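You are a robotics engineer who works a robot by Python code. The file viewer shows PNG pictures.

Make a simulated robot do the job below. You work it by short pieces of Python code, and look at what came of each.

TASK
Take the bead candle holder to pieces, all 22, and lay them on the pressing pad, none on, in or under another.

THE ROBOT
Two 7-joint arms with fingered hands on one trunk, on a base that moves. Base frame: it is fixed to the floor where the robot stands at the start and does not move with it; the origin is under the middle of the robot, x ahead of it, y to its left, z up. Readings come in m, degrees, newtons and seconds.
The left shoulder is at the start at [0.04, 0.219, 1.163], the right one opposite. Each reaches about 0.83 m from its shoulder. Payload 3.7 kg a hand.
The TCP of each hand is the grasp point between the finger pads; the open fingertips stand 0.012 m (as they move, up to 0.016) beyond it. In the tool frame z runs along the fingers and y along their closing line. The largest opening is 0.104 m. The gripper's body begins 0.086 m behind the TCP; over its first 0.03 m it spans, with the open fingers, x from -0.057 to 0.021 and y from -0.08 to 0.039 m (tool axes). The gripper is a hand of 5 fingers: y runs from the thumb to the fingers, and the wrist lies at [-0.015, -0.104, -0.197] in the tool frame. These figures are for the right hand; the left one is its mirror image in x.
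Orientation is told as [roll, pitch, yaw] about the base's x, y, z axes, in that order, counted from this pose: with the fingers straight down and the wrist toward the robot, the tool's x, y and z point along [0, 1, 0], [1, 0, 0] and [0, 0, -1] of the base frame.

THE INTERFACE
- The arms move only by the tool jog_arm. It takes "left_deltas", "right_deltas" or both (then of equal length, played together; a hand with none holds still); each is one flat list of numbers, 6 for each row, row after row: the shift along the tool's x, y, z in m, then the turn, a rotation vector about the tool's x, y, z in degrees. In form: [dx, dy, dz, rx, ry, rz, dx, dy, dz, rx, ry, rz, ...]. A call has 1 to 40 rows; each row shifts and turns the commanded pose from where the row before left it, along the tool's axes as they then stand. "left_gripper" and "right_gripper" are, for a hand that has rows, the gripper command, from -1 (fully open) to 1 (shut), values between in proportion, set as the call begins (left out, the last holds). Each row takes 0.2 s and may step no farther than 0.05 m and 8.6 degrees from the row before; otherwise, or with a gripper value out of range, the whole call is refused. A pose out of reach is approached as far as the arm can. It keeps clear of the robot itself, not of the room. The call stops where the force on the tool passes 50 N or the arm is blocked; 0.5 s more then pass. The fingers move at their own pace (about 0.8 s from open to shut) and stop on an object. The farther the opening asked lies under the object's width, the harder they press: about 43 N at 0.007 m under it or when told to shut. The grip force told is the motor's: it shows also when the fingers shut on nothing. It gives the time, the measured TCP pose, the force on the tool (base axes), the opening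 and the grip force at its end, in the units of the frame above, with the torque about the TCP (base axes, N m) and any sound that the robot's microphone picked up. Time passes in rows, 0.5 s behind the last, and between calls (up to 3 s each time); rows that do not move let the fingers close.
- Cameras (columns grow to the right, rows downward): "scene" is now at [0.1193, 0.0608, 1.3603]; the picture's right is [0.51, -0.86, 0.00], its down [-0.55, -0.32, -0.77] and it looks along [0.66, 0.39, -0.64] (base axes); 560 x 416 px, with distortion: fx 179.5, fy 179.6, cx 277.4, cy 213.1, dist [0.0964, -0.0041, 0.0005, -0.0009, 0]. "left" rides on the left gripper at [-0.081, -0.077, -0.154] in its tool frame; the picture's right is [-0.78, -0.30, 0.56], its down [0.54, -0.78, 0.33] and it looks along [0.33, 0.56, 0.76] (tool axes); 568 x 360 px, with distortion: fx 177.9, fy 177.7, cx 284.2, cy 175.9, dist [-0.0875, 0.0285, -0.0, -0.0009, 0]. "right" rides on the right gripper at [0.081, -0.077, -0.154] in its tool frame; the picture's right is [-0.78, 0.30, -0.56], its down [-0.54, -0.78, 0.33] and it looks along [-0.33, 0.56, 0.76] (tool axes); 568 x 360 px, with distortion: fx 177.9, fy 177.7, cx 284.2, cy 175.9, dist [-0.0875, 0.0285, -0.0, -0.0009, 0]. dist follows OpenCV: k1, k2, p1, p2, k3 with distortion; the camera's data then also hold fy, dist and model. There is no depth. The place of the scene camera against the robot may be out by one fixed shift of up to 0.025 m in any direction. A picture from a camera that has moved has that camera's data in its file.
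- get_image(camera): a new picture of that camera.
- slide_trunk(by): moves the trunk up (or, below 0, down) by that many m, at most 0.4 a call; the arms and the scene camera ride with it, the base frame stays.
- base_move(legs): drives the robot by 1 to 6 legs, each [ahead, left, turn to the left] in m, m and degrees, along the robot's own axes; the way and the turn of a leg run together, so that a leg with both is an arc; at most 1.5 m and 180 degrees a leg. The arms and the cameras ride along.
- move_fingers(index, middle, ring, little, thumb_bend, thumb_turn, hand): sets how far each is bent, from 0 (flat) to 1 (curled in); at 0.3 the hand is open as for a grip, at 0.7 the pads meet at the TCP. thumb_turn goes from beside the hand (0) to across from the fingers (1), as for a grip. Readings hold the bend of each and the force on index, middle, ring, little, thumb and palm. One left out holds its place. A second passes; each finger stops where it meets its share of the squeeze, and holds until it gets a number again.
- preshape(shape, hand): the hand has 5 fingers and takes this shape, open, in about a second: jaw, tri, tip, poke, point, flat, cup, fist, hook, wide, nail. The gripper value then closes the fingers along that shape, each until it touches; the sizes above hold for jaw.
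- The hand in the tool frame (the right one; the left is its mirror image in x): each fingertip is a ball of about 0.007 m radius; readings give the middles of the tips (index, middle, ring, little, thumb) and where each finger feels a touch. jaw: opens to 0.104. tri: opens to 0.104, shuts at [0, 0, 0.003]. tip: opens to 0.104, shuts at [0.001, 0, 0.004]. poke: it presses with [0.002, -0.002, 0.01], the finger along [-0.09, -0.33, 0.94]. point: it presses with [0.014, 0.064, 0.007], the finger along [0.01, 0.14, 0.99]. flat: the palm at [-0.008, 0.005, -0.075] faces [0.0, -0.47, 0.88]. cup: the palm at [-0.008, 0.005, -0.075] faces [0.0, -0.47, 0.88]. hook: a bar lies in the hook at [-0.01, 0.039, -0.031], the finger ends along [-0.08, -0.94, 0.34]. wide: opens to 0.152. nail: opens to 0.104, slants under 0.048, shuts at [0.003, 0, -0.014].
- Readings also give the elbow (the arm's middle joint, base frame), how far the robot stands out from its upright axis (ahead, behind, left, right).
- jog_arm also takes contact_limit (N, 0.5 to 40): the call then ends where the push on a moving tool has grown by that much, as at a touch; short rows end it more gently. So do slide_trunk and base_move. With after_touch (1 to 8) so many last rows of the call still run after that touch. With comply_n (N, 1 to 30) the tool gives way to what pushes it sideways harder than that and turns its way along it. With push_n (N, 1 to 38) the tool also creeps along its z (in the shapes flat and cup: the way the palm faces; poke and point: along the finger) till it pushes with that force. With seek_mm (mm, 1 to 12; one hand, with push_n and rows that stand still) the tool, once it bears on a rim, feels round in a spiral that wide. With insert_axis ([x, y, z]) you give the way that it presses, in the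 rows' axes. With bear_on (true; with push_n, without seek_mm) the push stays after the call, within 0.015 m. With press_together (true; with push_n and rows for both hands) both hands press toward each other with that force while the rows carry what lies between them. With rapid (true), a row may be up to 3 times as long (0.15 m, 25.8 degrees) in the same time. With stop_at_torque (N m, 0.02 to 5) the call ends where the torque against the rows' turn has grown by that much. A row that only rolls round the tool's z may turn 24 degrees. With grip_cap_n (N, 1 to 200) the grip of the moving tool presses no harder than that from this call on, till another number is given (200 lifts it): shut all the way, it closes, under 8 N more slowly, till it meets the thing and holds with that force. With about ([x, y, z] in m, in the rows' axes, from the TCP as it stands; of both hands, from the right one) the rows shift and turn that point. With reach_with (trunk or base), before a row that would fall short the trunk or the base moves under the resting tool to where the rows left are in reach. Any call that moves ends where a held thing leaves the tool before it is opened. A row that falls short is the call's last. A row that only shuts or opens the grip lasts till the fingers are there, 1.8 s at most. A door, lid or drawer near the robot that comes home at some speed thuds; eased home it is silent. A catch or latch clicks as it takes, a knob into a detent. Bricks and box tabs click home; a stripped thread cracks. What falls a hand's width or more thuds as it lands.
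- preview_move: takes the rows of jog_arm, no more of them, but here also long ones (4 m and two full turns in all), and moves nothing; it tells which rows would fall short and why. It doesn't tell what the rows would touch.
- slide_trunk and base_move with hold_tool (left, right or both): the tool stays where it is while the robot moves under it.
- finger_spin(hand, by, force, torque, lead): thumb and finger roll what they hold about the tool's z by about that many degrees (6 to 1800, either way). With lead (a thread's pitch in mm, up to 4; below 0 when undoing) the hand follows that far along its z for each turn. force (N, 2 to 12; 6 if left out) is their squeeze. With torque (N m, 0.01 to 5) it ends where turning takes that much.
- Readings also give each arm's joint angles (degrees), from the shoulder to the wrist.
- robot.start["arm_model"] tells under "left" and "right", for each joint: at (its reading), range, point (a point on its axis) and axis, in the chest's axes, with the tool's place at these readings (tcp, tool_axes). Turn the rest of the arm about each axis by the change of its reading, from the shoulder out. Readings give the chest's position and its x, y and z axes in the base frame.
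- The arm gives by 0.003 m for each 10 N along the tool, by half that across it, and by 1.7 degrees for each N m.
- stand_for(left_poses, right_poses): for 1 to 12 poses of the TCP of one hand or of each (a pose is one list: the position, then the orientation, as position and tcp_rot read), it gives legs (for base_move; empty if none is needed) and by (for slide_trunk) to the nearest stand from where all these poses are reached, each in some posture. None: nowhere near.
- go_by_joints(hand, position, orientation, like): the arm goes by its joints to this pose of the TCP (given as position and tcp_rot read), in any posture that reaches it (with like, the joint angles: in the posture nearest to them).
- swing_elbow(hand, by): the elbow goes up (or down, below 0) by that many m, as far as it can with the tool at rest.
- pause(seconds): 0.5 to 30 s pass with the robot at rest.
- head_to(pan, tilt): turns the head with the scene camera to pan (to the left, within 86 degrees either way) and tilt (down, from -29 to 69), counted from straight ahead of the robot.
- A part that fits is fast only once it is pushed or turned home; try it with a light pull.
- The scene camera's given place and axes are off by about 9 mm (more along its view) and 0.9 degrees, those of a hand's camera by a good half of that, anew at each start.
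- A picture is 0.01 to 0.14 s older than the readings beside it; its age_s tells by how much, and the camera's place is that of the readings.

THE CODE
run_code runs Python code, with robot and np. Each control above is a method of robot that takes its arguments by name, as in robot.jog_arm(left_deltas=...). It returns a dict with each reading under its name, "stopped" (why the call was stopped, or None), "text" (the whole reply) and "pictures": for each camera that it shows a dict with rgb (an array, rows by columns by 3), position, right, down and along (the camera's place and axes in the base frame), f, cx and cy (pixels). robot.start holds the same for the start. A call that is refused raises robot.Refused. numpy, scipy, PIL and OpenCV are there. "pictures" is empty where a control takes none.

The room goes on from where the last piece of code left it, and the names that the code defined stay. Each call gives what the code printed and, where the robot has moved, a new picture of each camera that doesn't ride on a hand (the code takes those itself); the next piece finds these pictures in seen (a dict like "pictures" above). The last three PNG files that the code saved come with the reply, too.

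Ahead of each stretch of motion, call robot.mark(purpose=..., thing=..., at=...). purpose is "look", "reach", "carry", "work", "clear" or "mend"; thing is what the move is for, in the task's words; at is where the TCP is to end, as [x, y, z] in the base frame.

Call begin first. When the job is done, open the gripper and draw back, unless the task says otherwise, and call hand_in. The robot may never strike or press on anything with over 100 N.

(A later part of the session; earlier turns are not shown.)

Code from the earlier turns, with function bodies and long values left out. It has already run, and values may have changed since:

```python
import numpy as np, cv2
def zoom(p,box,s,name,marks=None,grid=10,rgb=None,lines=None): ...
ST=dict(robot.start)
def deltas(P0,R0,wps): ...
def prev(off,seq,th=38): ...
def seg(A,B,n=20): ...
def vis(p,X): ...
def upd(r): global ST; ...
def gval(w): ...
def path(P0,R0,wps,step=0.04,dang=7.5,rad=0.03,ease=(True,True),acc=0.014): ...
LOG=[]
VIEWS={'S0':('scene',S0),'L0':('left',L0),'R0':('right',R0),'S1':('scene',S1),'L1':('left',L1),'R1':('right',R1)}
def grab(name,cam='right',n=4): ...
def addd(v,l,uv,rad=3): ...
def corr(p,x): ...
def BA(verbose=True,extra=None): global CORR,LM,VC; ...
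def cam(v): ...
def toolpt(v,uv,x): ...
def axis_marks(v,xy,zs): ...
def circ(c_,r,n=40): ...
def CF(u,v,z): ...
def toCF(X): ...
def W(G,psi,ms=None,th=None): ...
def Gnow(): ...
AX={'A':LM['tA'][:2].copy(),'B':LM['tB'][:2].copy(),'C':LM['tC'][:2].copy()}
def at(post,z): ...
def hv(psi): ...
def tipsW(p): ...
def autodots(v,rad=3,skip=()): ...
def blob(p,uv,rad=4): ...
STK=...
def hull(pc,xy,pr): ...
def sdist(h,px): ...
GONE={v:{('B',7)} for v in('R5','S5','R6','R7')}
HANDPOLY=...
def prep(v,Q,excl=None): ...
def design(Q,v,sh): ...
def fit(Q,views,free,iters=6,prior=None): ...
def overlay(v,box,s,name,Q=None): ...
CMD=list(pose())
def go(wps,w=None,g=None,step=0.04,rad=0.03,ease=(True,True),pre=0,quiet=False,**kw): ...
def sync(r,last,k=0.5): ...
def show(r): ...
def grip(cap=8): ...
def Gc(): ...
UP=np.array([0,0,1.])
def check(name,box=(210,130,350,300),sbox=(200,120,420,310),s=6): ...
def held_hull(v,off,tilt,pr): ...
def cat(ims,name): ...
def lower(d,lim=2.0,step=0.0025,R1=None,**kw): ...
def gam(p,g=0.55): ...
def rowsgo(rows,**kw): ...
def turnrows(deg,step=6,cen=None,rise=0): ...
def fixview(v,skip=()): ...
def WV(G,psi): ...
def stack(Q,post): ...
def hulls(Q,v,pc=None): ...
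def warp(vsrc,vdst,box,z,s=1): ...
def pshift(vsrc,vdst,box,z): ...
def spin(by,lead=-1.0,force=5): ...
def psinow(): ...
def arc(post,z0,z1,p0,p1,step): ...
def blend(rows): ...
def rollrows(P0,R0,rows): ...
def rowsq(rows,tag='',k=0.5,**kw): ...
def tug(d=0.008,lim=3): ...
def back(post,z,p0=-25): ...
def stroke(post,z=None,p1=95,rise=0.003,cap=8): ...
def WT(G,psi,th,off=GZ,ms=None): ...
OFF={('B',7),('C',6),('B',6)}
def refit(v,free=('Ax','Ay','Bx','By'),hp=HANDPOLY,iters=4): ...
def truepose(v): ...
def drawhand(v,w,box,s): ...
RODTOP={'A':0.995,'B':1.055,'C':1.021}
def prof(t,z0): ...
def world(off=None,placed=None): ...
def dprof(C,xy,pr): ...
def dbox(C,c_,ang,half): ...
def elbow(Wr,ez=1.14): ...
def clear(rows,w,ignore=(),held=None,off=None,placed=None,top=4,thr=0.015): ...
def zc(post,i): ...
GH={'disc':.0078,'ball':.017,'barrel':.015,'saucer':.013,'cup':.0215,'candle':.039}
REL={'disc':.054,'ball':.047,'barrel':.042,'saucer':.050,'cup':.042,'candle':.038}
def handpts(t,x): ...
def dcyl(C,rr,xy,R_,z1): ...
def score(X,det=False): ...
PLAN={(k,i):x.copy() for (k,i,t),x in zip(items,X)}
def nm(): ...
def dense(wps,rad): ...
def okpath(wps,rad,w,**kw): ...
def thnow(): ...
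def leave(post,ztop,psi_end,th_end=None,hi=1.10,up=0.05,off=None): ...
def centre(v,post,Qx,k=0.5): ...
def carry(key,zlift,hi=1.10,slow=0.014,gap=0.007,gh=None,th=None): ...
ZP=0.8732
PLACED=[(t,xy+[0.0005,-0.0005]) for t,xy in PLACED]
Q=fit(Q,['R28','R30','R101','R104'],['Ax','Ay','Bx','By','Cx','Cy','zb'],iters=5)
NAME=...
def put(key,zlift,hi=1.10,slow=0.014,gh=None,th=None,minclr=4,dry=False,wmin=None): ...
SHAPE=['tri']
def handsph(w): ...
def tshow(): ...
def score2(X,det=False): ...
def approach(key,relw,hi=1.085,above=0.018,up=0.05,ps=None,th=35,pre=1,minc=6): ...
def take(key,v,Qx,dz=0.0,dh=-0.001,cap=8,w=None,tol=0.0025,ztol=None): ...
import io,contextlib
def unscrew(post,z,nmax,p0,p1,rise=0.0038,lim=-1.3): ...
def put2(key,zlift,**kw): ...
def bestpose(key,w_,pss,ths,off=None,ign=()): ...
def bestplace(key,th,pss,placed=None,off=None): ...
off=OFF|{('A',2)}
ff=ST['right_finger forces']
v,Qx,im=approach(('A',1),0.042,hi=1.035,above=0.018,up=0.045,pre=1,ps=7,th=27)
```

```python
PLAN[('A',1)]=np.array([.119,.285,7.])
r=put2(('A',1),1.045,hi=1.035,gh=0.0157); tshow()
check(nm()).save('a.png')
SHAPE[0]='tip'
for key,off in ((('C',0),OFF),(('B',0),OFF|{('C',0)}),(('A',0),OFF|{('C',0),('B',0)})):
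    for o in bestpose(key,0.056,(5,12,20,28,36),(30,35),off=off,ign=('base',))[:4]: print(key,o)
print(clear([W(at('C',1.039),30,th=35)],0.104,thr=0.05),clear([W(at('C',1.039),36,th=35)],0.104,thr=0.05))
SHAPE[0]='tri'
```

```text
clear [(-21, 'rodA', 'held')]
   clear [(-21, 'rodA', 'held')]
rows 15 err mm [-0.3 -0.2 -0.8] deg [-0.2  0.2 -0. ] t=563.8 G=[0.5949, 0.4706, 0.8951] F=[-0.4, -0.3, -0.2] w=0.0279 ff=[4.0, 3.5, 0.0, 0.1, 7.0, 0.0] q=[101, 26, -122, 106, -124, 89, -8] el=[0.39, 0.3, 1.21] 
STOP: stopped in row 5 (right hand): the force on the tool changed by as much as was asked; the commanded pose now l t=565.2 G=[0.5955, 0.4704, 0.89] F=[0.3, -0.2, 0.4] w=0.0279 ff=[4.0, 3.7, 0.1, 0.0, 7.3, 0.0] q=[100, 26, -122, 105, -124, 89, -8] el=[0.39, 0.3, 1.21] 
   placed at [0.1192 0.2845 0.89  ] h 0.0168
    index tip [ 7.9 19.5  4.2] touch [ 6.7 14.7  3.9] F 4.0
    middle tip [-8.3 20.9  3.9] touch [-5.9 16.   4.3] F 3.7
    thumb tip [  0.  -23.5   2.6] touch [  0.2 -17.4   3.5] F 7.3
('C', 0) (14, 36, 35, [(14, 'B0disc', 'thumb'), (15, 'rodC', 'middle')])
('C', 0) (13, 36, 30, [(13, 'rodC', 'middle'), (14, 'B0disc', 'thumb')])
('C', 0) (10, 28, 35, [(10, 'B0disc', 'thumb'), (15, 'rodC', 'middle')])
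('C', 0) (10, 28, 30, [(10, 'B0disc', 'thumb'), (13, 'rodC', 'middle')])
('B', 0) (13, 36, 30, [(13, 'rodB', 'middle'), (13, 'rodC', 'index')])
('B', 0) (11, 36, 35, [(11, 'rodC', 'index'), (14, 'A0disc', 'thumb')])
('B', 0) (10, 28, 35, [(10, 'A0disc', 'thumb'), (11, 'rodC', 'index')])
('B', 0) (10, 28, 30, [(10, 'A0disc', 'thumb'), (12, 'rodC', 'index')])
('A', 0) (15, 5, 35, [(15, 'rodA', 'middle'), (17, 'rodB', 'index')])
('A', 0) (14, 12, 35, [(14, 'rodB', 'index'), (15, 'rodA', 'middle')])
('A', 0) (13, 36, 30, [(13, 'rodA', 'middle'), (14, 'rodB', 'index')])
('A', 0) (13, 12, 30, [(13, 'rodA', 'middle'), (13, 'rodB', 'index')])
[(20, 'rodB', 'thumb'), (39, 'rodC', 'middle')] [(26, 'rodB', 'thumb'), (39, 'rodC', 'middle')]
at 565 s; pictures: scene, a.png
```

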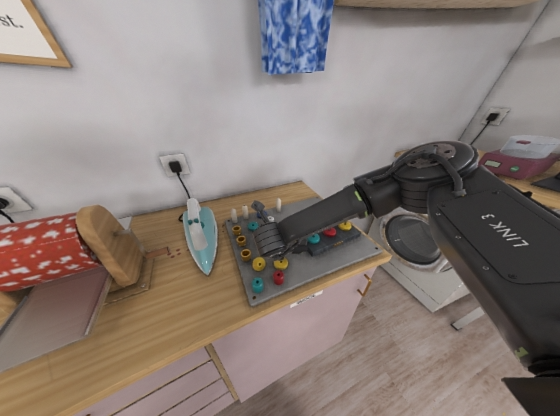

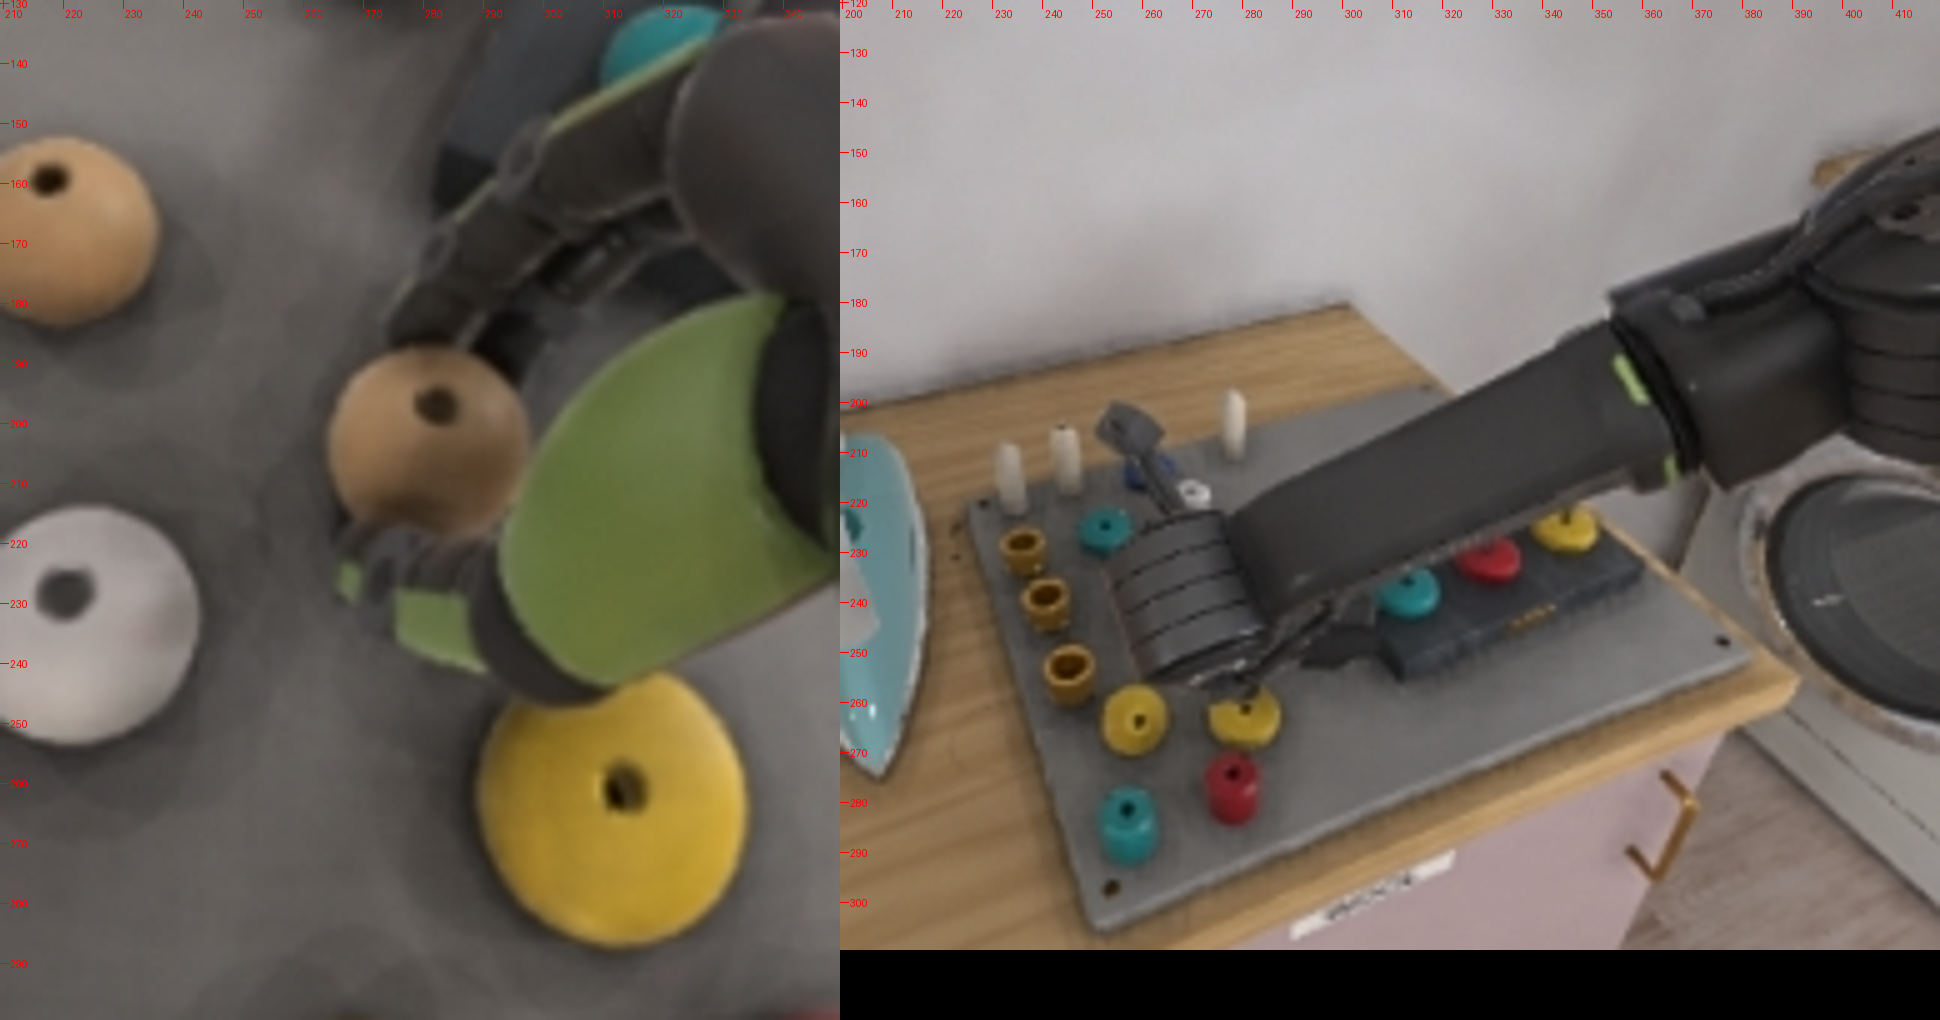

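```python
key=('C',0)
wps,rad=leave('C',RODTOP['C']+0.025,36,th_end=35,hi=1.09,up=0.06)
c_=okpath(wps,rad,0.047,ignore=('pad',f'p{len(PLACED)-1}ball'))
if c_ and c_[0][0]<10:
    G0=Gc(); p_=psinow(); E=at('C',RODTOP['C']+0.025); mid=G0+(E-G0)*0.25; mid[2]=1.09
    print('mend path')
```

```text
clear []
at 565 s; pictures: none, as the robot has not moved
```

```python
v,Qx,im=approach(('C',0),0.047,hi=1.09,above=0.025,up=0.06,pre=2,ps=36,th=35); im.save('a.png')
r=upd(robot.preshape(shape='tip',hand='right')); LOG.append(r); show(r); SHAPE[0]='tip'; print(r['right_fingertips'])
check(nm()).save('b.png')
```

```text
clear []
rows 16 err mm [-1.2 -1.5 -0.9] deg [ 0.2 -0.2 -0. ] t=570.5 G=[0.6075, 0.2306, 1.0451] F=[0.2, -0.1, -0.2] w=0.0471 ff=[0.1, 0.1, 0.1, 0.1, 0.0, 0.0] q=[126, 79, -124, 105, -117, 52, -83] el=[0.17, 0.12, 1.2] 
   rods moved mm {'A': [-0.2, 0.4], 'B': [-0.2, 0.3], 'C': [-0.3, 0.7]}
t=571.4 G=[0.6076, 0.2307, 1.0449] F=[-0.7, -0.2, -0.4] w=0.098 ff=[0.1, 0.0, 0.1, 0.0, 0.1, 0.0] q=[126, 79, -124, 105, -117, 52, -83] el=[0.17, 0.12, 1.2] 
[[-0.0005, 0.0593, 0.002], [-0.0087, -0.0043, -0.0462], [-0.0246, -0.0073, -0.0556], [-0.036, -0.0088, -0.0624], [0.0005, -0.0589, 0.0019]]
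at 571 s; pictures: scene, a.png, b.png
```

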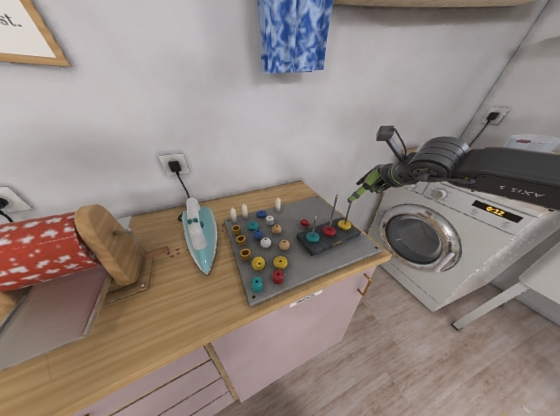

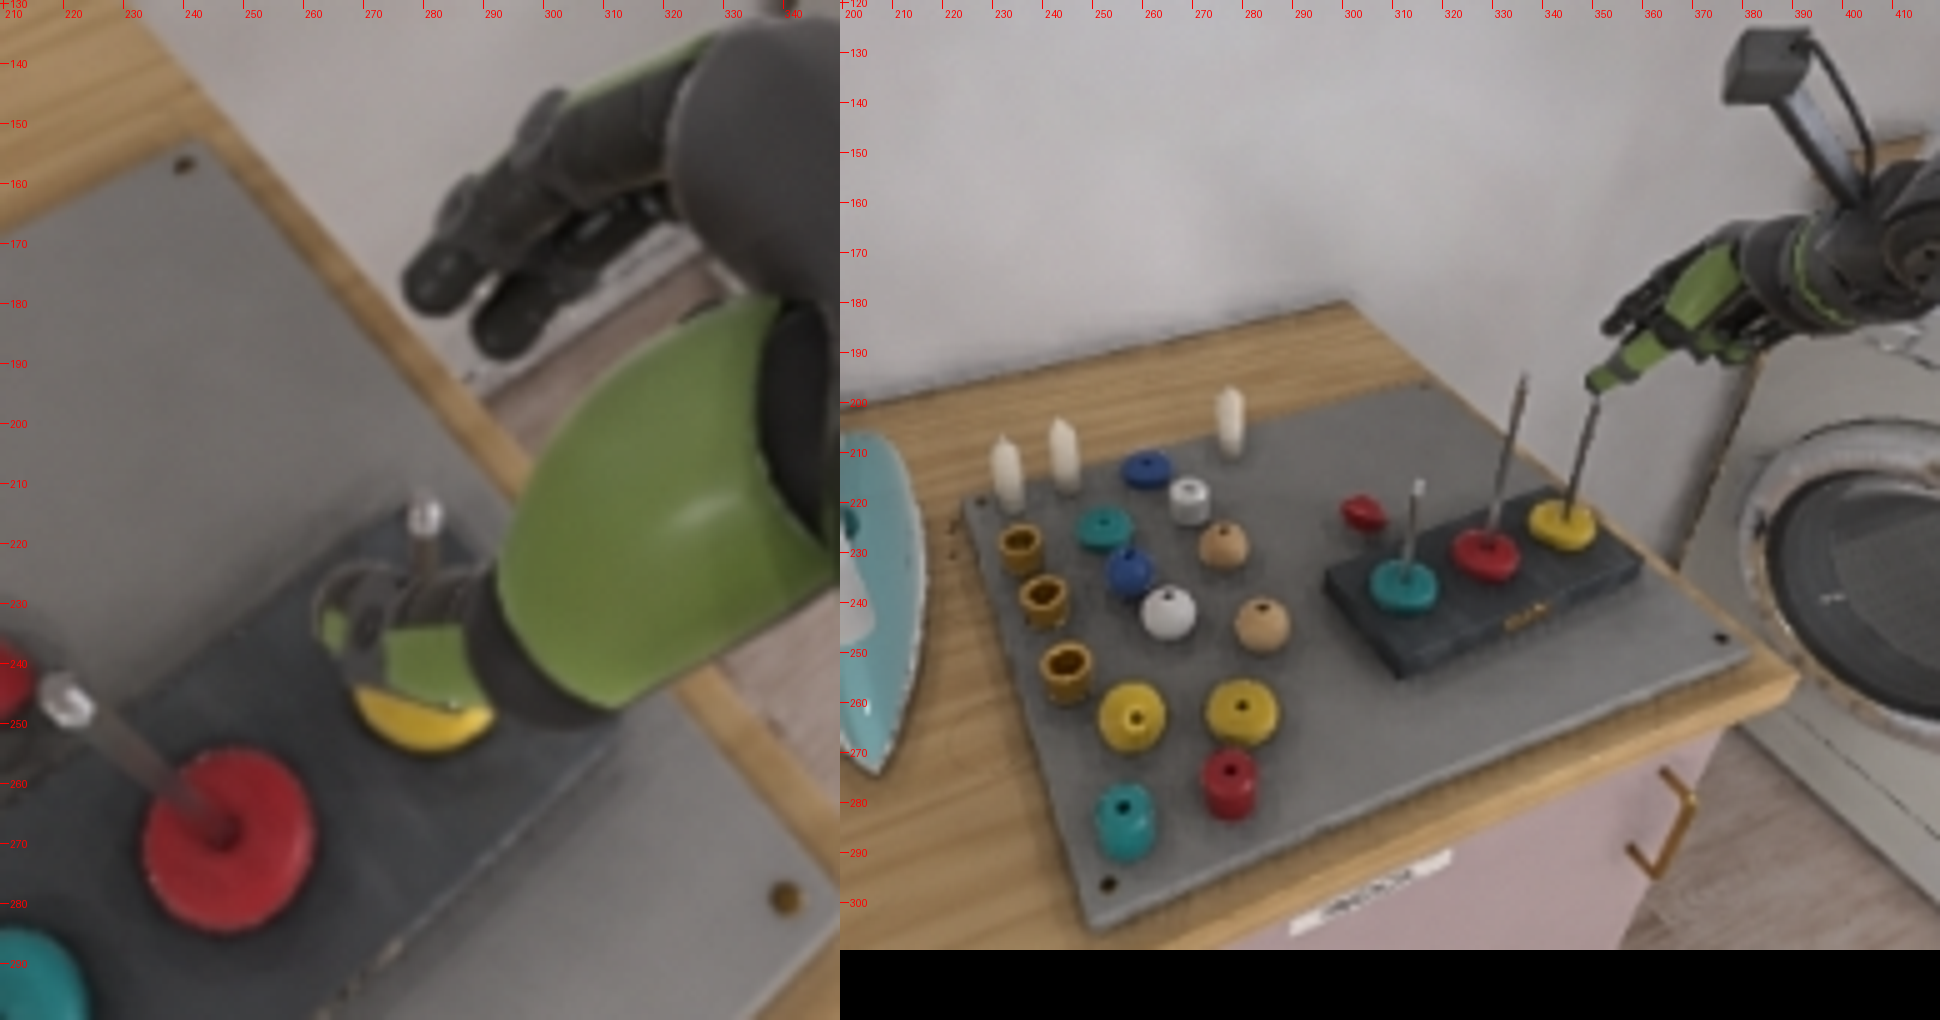

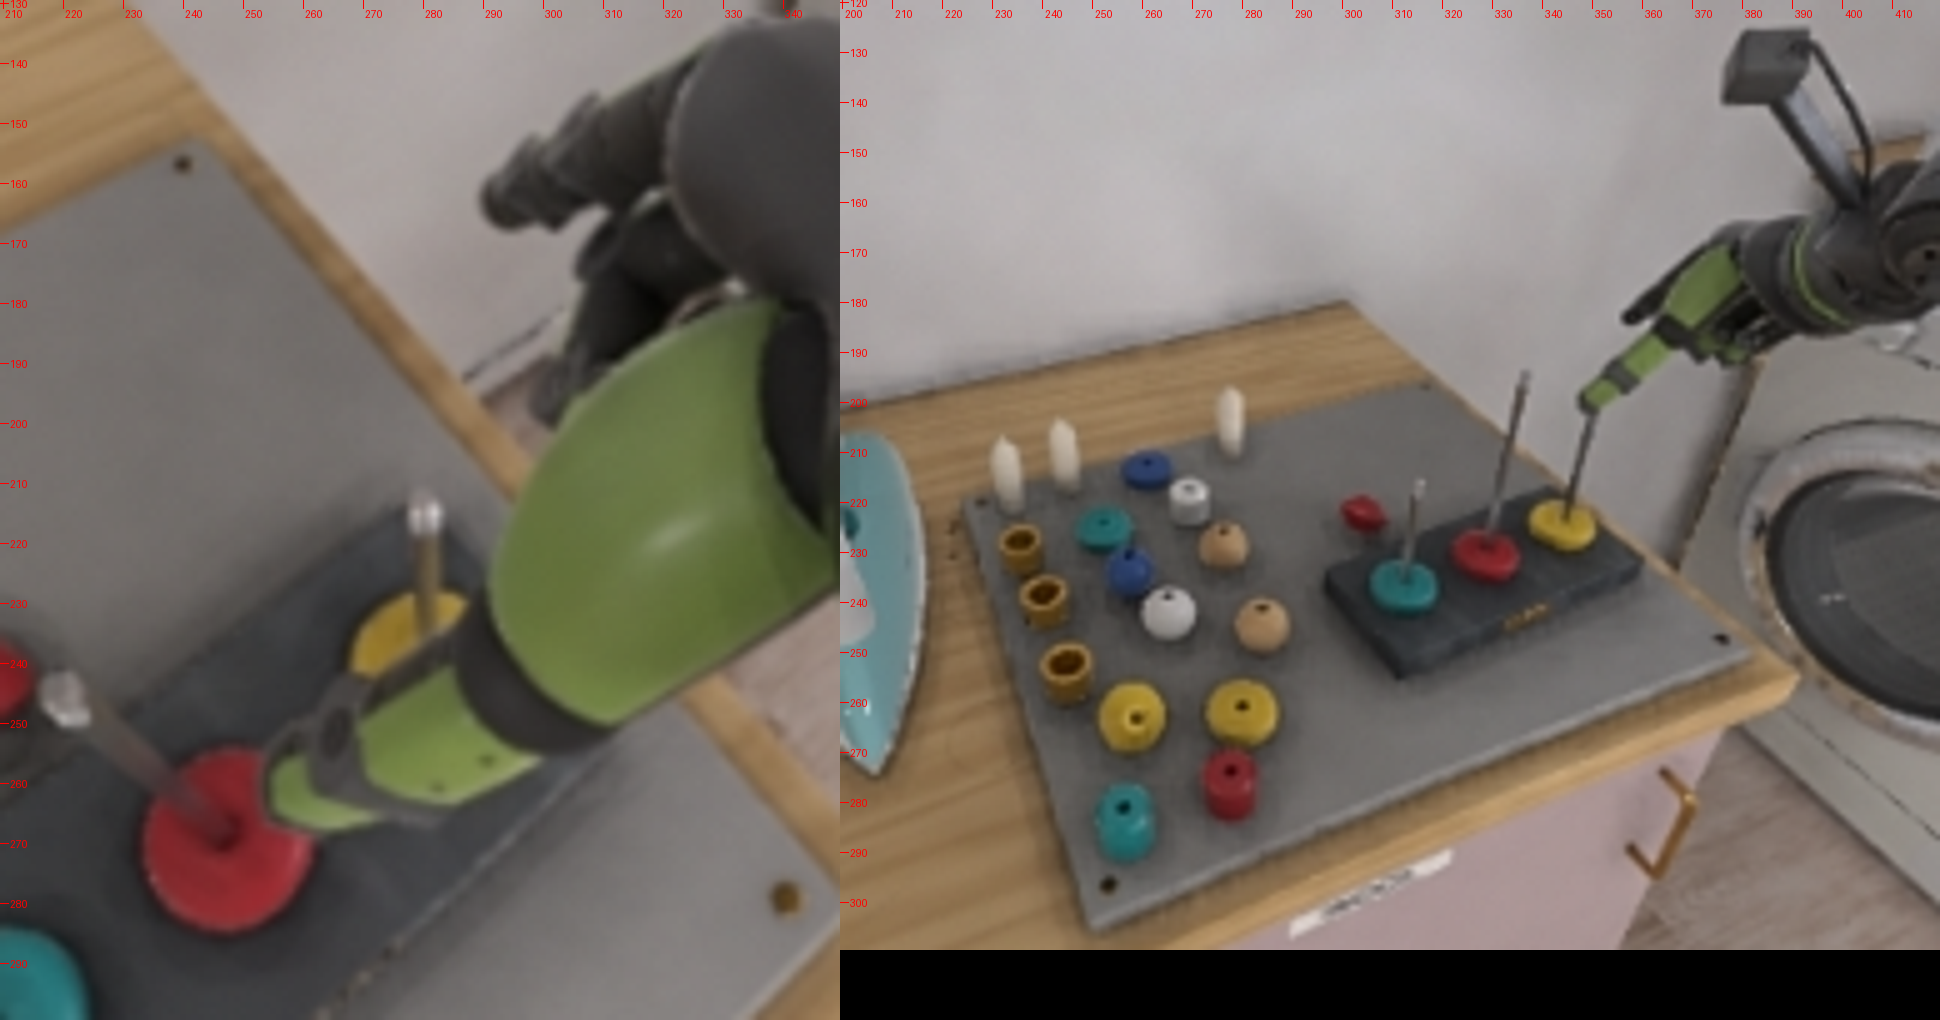

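```python
take(('C',0),v,Qx,dz=0.0022,dh=-0.0015,w=0.056,ztol=0.0018).save('a.png')
```

```text
piece from pinch mm [1.2 2. ] aim-axis [0.3 0.6]
rows 7 err mm [-0.4  0.6 -2.1] deg [ 0.2 -0.1 -0. ] t=573.2 G=[0.6075, 0.2324, 0.9061] F=[-0.3, -0.5, -0.2] w=0.0552 ff=[0.0, 0.0, 0.0, 0.1, 0.0, 0.0] q=[101, 77, -122, 103, -142, 37, -62] el=[0.19, 0.13, 1.17] 
t=574.7 G=[0.6078, 0.2309, 0.908] F=[-0.6, -0.8, 0.7] w=0.0383 ff=[5.5, 0.0, 0.0, 0.0, 5.6, 0.1] q=[102, 77, -122, 103, -141, 37, -62] el=[0.19, 0.13, 1.17] 
   off aim mm [-0.1 -0.8 -0.3] zt -0.5
    index tip [ 0.  25.2  3.7] touch [ 0.5 20.1  5.4] F 5.5
    middle tip [ -8.6  -4.6 -51.2] touch None F 0.0
    thumb tip [ -0.4 -26.4   2.9] touch [ -2.4 -21.2   4.9] F 5.6
at 575 s; pictures: scene, a.png
```

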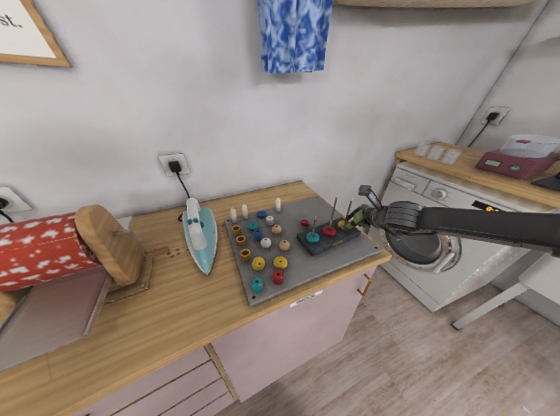

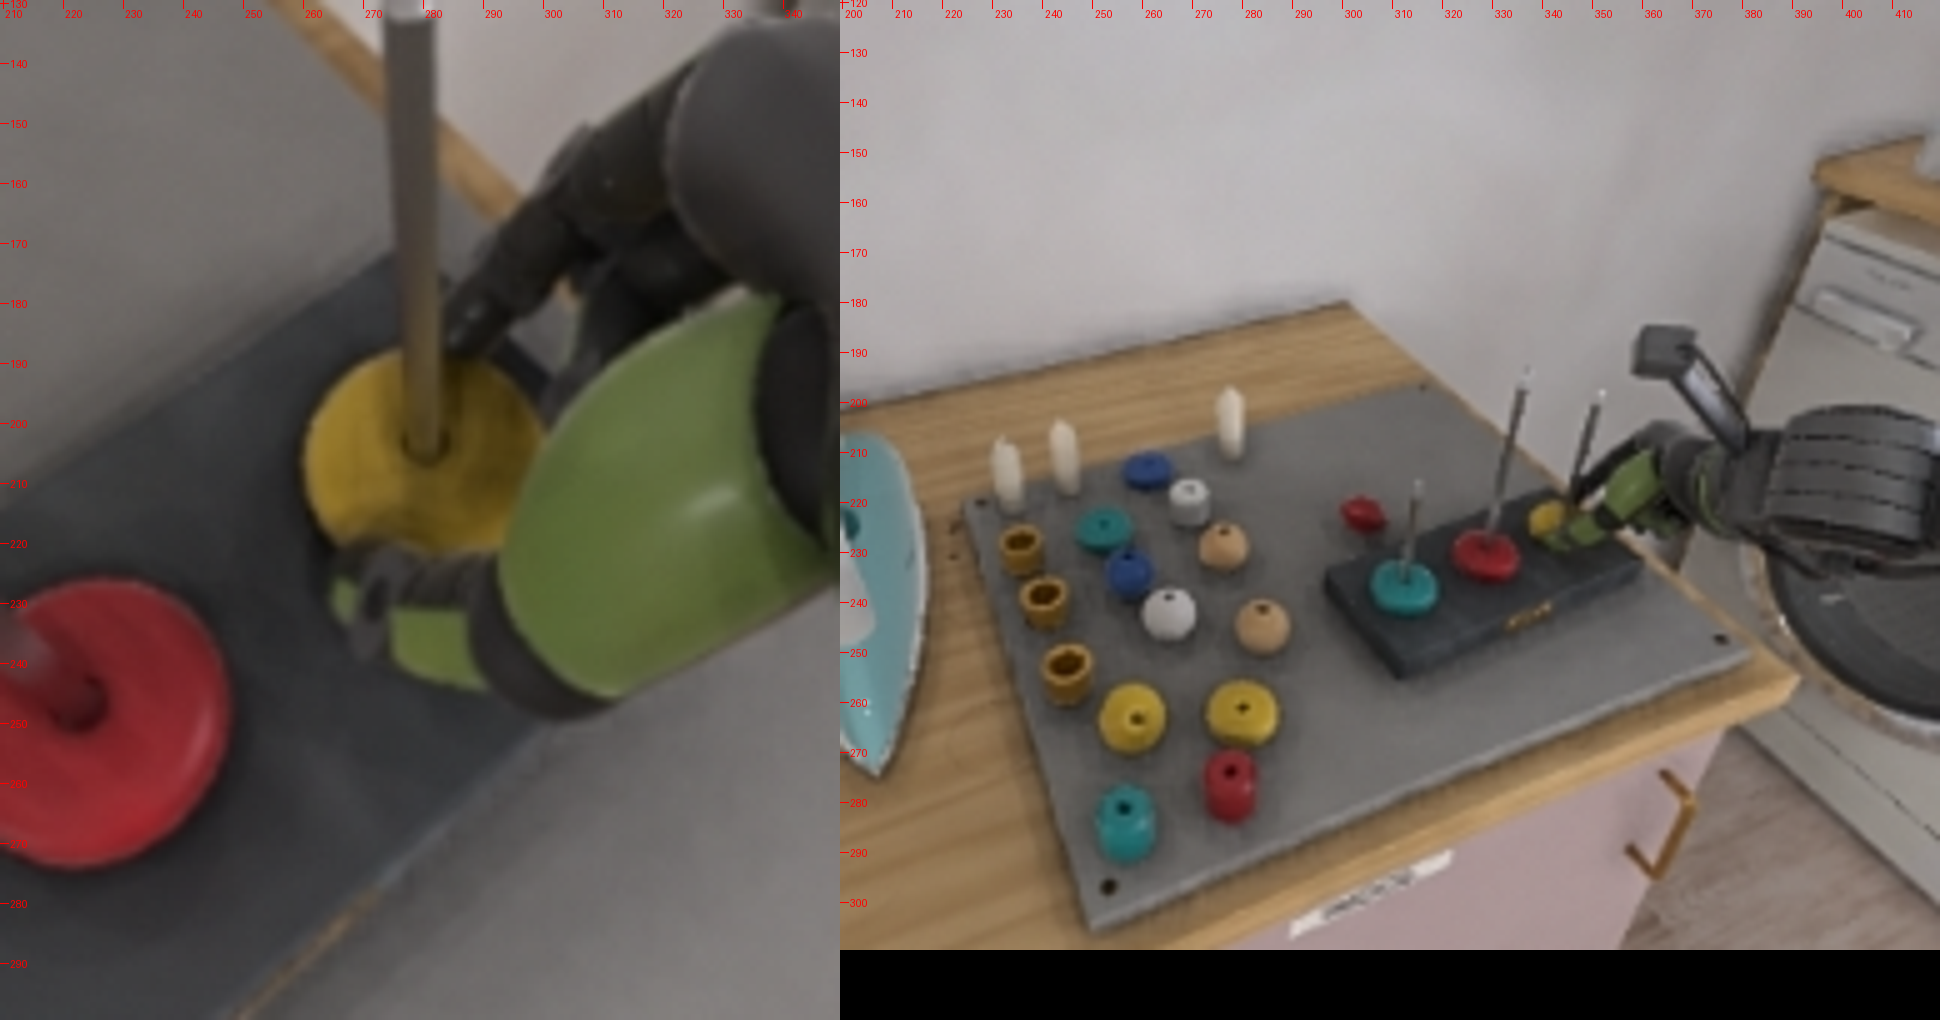

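```python
P,R=CMD; last=(P+np.array([0,0.0005,-0.0024]),R)
r=upd(robot.jog_arm(right_deltas=deltas(P,R,[last]),right_gripper=gval(0.048))); LOG.append(r); sync(r,last,0.3); show(r)
r=grip(8); tshow()
check(nm()).save('a.png')
```

```text
t=575.5 G=[0.6094, 0.2325, 0.9053] F=[0.0, 0.3, -0.4] w=0.0444 ff=[0.1, 0.1, 0.0, 0.0, 0.1, 0.1] q=[101, 77, -122, 103, -142, 37, -62] el=[0.19, 0.12, 1.17] 
t=576.6 G=[0.6093, 0.2325, 0.9059] F=[0.9, 0.5, 0.9] w=0.0378 ff=[6.6, 0.0, 0.0, 0.1, 6.5, 0.0] q=[101, 77, -122, 103, -142, 37, -62] el=[0.19, 0.12, 1.17] 
   tips [-0.0003, 0.0251, 0.0037] [0.0, -0.0266, 0.0039]
    index tip [-0.3 25.1  3.7] touch [-1.  21.3  4.6] F 6.6
    middle tip [ -8.6  -4.6 -51.2] touch None F 0.0
    thumb tip [  0.  -26.6   3.9] touch [ -0.6 -21.6   4.1] F 6.5
at 577 s; pictures: scene, a.png
```

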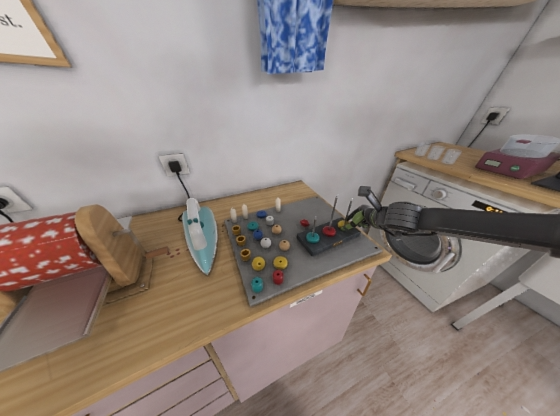

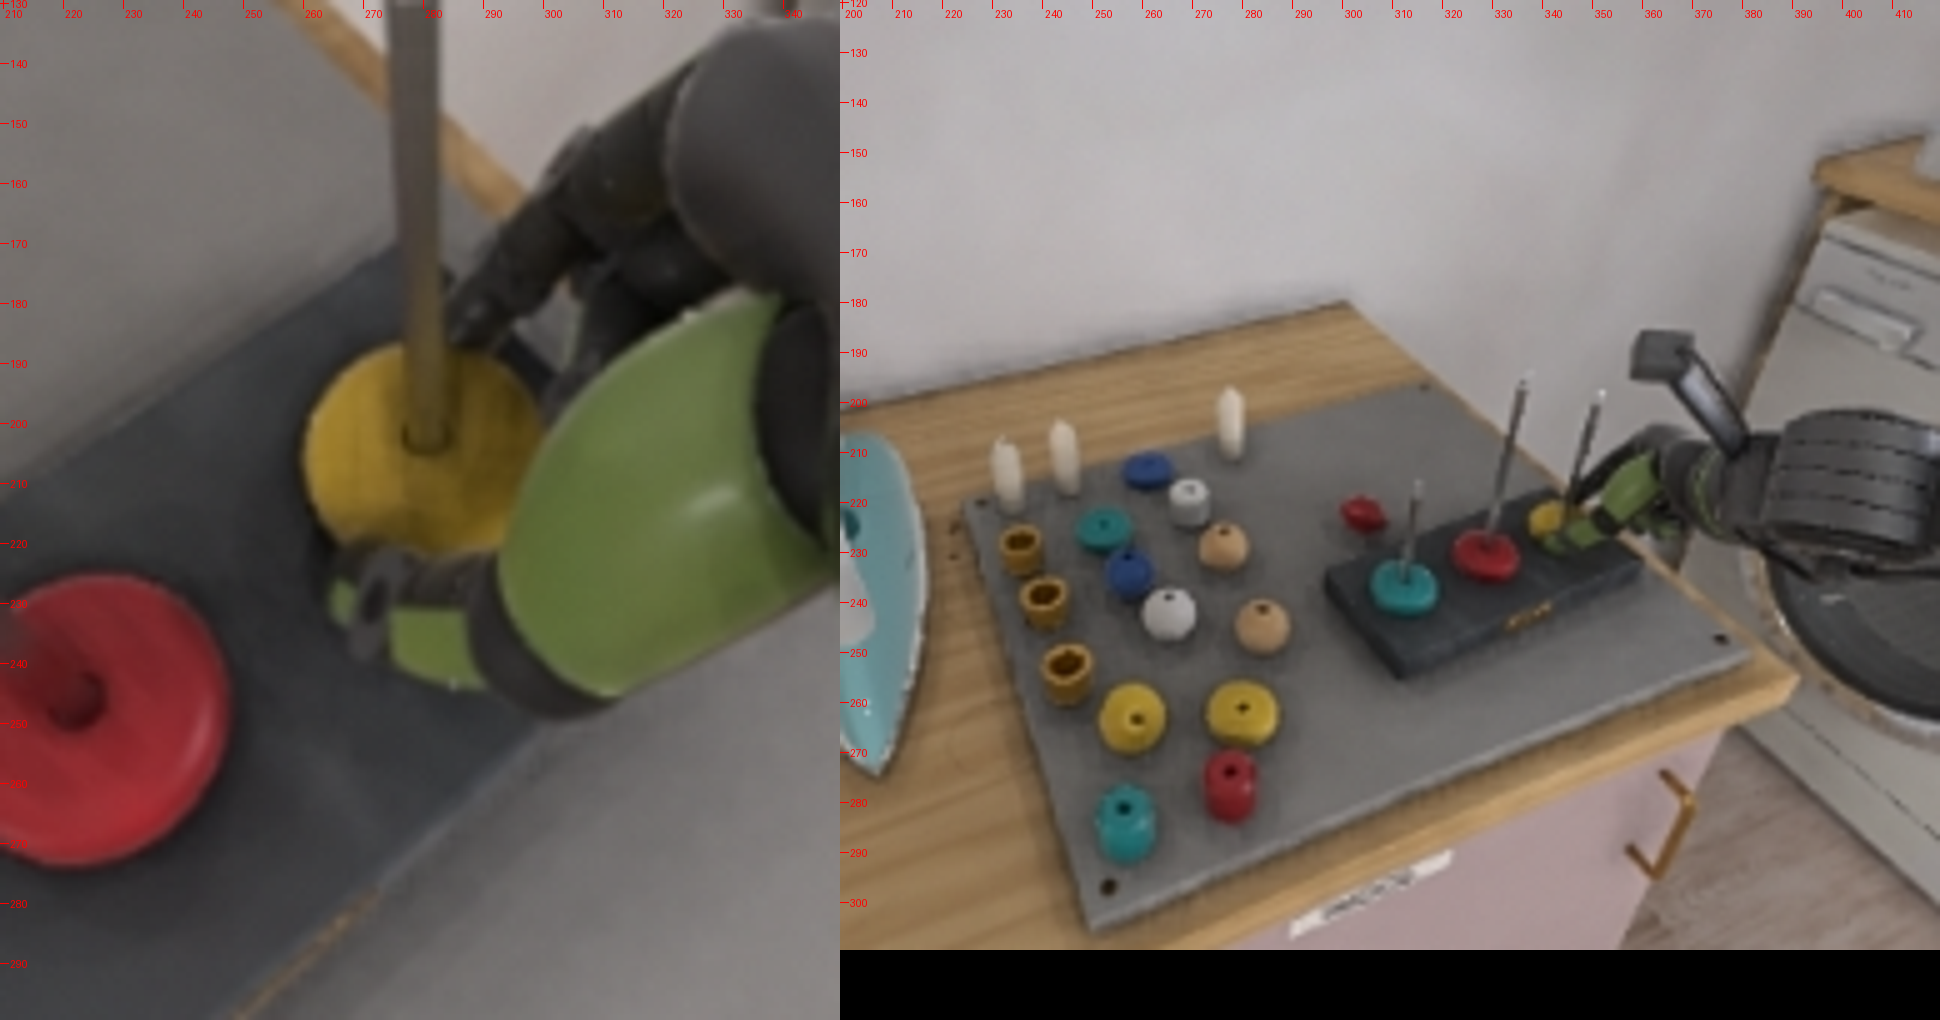

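```python
PLAN[('C',0)]=np.array([.023,.045,26.]); PLAN[('B',0)]=np.array([.021,.135,20.]); PLAN[('A',0)]=np.array([.024,.255,8.])
print(bestplace(('C',0),35,(10,18,26,34)))
r=put2(('C',0),1.058,hi=1.045,gh=0.008,slow=0.016); tshow()
check(nm()).save('a.png')
```

```text
[(27, 10, [(27, 'base', 'index')]), (22, 18, [(22, 'base', 'index')]), (17, 26, [(17, 'base', 'index'), (47, 'C0disc', 'index')]), (12, 34, [(12, 'base', 'index'), (42, 'C0disc', 'index')])]
   clear [(-26, 'rodC', 'held'), (5, 'base', 'held')]
   clear [(-26, 'rodC', 'held'), (5, 'base', 'held')]
rows 17 err mm [85.9 10.  44.7] deg [ 0.1  0.1 10. ] STOP: stopped in row 4 (right hand): the held thing left the tool; the commanded pose is now the measured one t=577.8 G=[0.6089, 0.2326, 0.9329] F=[0.8, 0.1, 0.0] w=0.0147 ff=[0.0, 0.0, 0.0, 0.1, 0.0, 0.1] q=[104, 78, -120, 104, -136, 40, -68] el=[0.18, 0.12, 1.17] 
Traceback (most recent call last):
  File "code128", line 3, in <module>
    r=put2(('C',0),1.058,hi=1.045,gh=0.008,slow=0.016); tshow()
  File "code119", line 6, in put2
    return put(key,zlift,**kw)
  File "code74", line 11, in put
    r=go(wps,rad=rad); assert not r['stopped']
                              ^^^^^^^^^^^^^^^^
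AssertionError
at 578 s; pictures: scene
```

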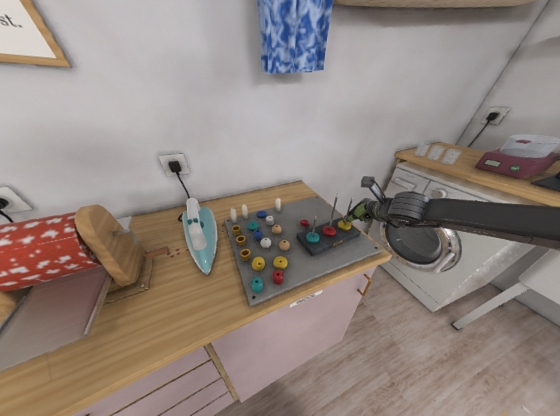

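```python
OFF.discard(('C',0))
print({k:x for k,x in LOG[-1].items() if k.startswith('right') or k in('heard','stopped')})
v=nm(); im=check(v); im.save('a.png'); GONE['R'+v]=set(OFF); print(fixview('R'+v)); prep('R'+v,Q,HANDPOLY)
with contextlib.redirect_stdout(io.StringIO()): Qx=fit(Q,['R'+v],[a_+b_ for a_ in 'ABC' for b_ in 'xy'],iters=4)
print({a_:((np.array([Qx[a_+'x'],Qx[a_+'y']])-AX[a_])*1000).round(1).tolist() for a_ in 'ABC'})
zoom(VIEWS['R'+v][1],(200,160,340,290),9,None).save('b.png')
```

```text
{'stopped': 'stopped in row 4 (right hand): the held thing left the tool; the commanded pose is now the measured one', 'right_position': [0.6089, 0.231, 0.9355], 'right_tcp_rot': [35.2, 0.1, -48.4], 'right_force': [0.8, 0.1, 0.0], 'right_torque': [-0.01, -0.01, 0.0], 'right_width': 0.0147, 'right_gripper_force': 0.1, 'right_shape': 'tip', 'right_bend': [0.63, 0.93, 0.95, 0.96, 0.64, 1.0], 'right_finger forces': [0.0, 0.0, 0.0, 0.1, 0.0, 0.1], 'right_fingertips': [[0.001, 0.0158, 0.0036], [-0.0088, -0.004, -0.0477], [-0.0257, -0.0073, -0.056], [-0.0364, -0.0075, -0.0621], [0.0002, -0.0148, 0.0031]], 'right_joint angles': [104.0, 78.3, -119.7, 104.3, -135.9, 40.0, -67.5], 'right_elbow': [0.185, 0.12, 1.1727], "right joints allow a turn about the tool's z of": [310.0, -150.0]}
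(['dBR'], array([0.4, 0.2, 0.2]))
{'A': [0.8, 2.0], 'B': [1.0, 1.4], 'C': [0.8, 0.5]}
at 578 s; pictures: a.png, b.png
```

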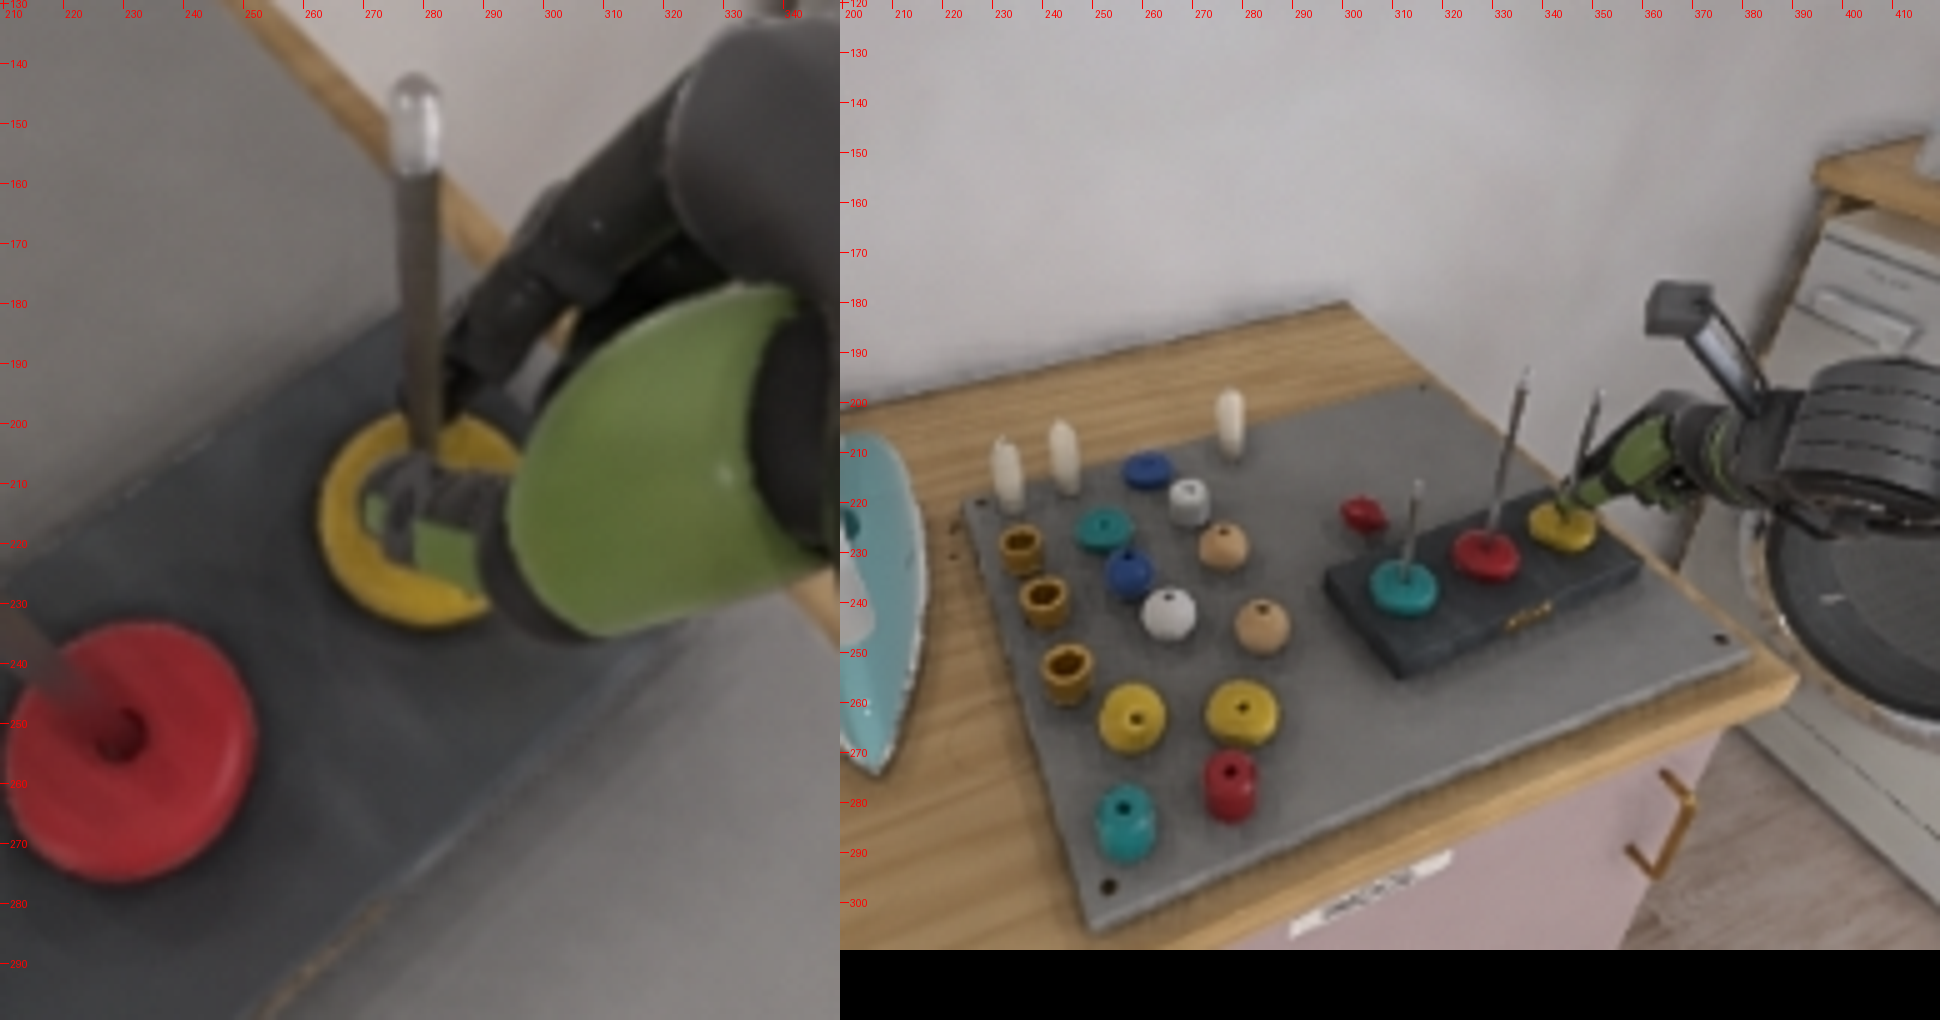

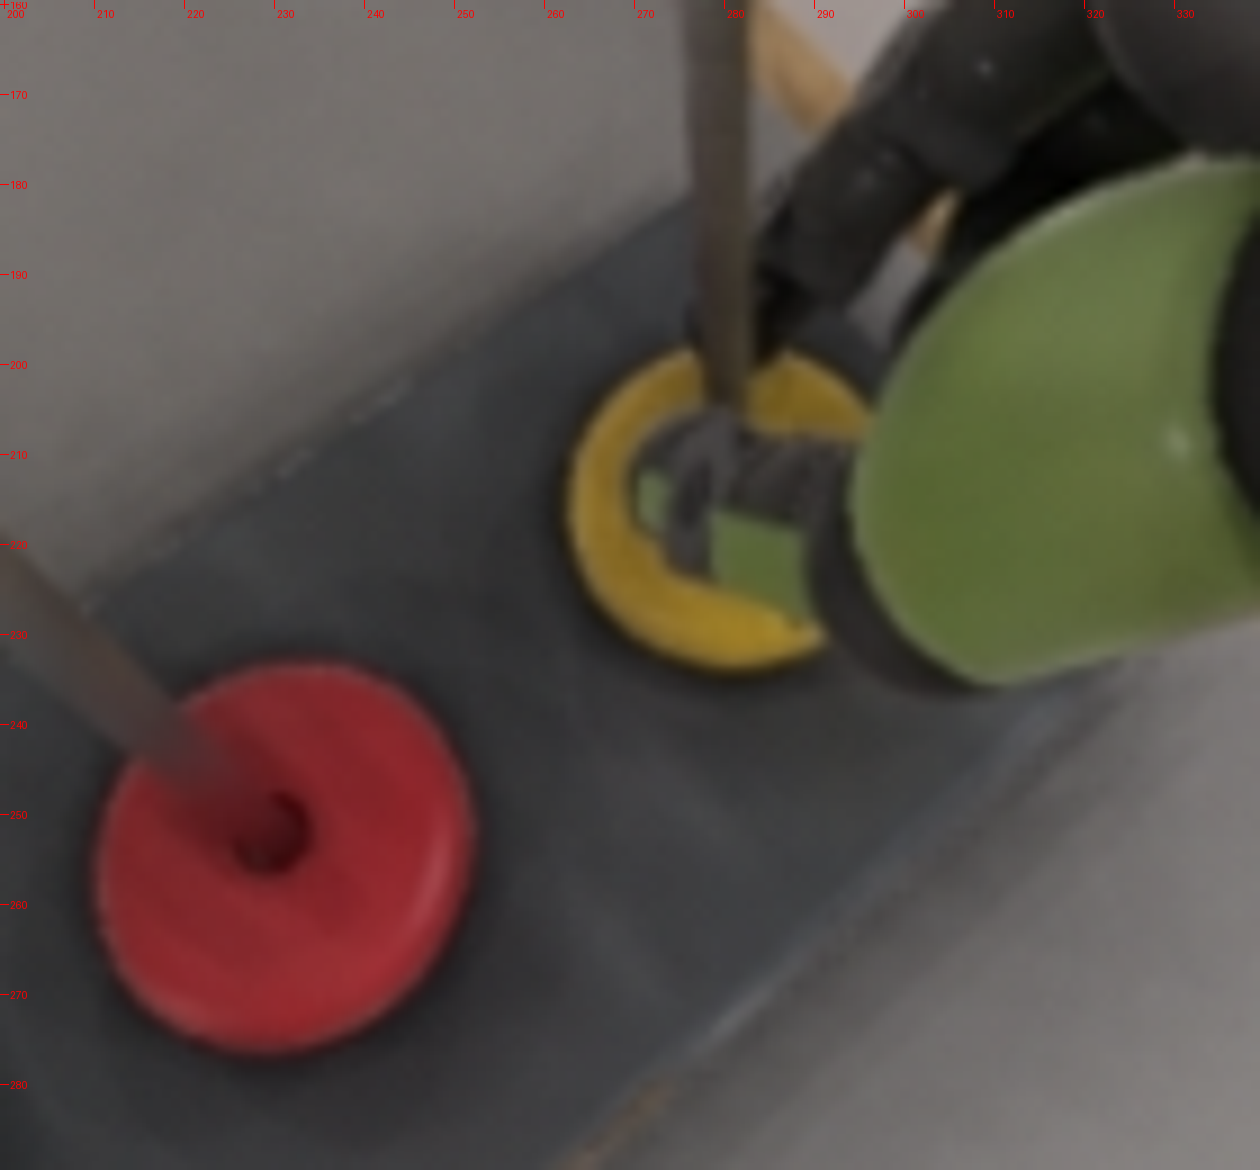

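```python
key=('C',0); T=np.array([0.6090,0.2323,0.9095])
robot.mark(purpose='mend',thing=NAME[key],at=list(W(T-0.004*UP,36,th=35)[0]))
r=go([W(T,36,th=35)],w=0.053,pre=1,step=0.02); assert not r['stopped']
r=lower(0.007,lim=1.5,step=0.002)
r=grip(13); tshow()
check(nm()).save('a.png')
```

```text
rows 3 err mm [-0.  -0.3  0. ] deg [ 0.3 -0.2 -0. ] t=579.6 G=[0.609, 0.232, 0.9096] F=[0.2, -0.1, 0.1] w=0.0541 ff=[0.0, 0.0, 0.0, 0.1, 0.0, 0.0] q=[100, 77, -120, 103, -141, 38, -63] el=[0.19, 0.12, 1.16] 
STOP: stopped in row 4 (right hand): the force on the tool changed by as much as was asked; the commanded pose now l t=581.0 G=[0.609, 0.2323, 0.9063] F=[-0.7, -0.6, -0.6] w=0.0534 ff=[0.0, 0.0, 0.0, 0.1, 0.1, 0.1] q=[99, 77, -120, 103, -141, 37, -62] el=[0.19, 0.12, 1.17] 
t=582.7 G=[0.608, 0.2317, 0.9065] F=[0.2, -0.4, 1.5] w=0.0361 ff=[10.8, 0.1, 0.1, 0.1, 11.1, 0.0] q=[99, 77, -120, 103, -142, 37, -62] el=[0.19, 0.12, 1.17] 
   tips [0.0005, 0.0244, 0.0045] [0.0001, -0.0261, 0.0031]
    index tip [ 0.5 24.4  4.5] touch [ 0.3 19.8  5.1] F 10.8
    middle tip [ -9.7  -3.7 -54.3] touch None F 0.1
    thumb tip [  0.1 -26.1   3.1] touch [ -1.  -20.4   3.8] F 11.1
at 583 s; pictures: scene, a.png
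```

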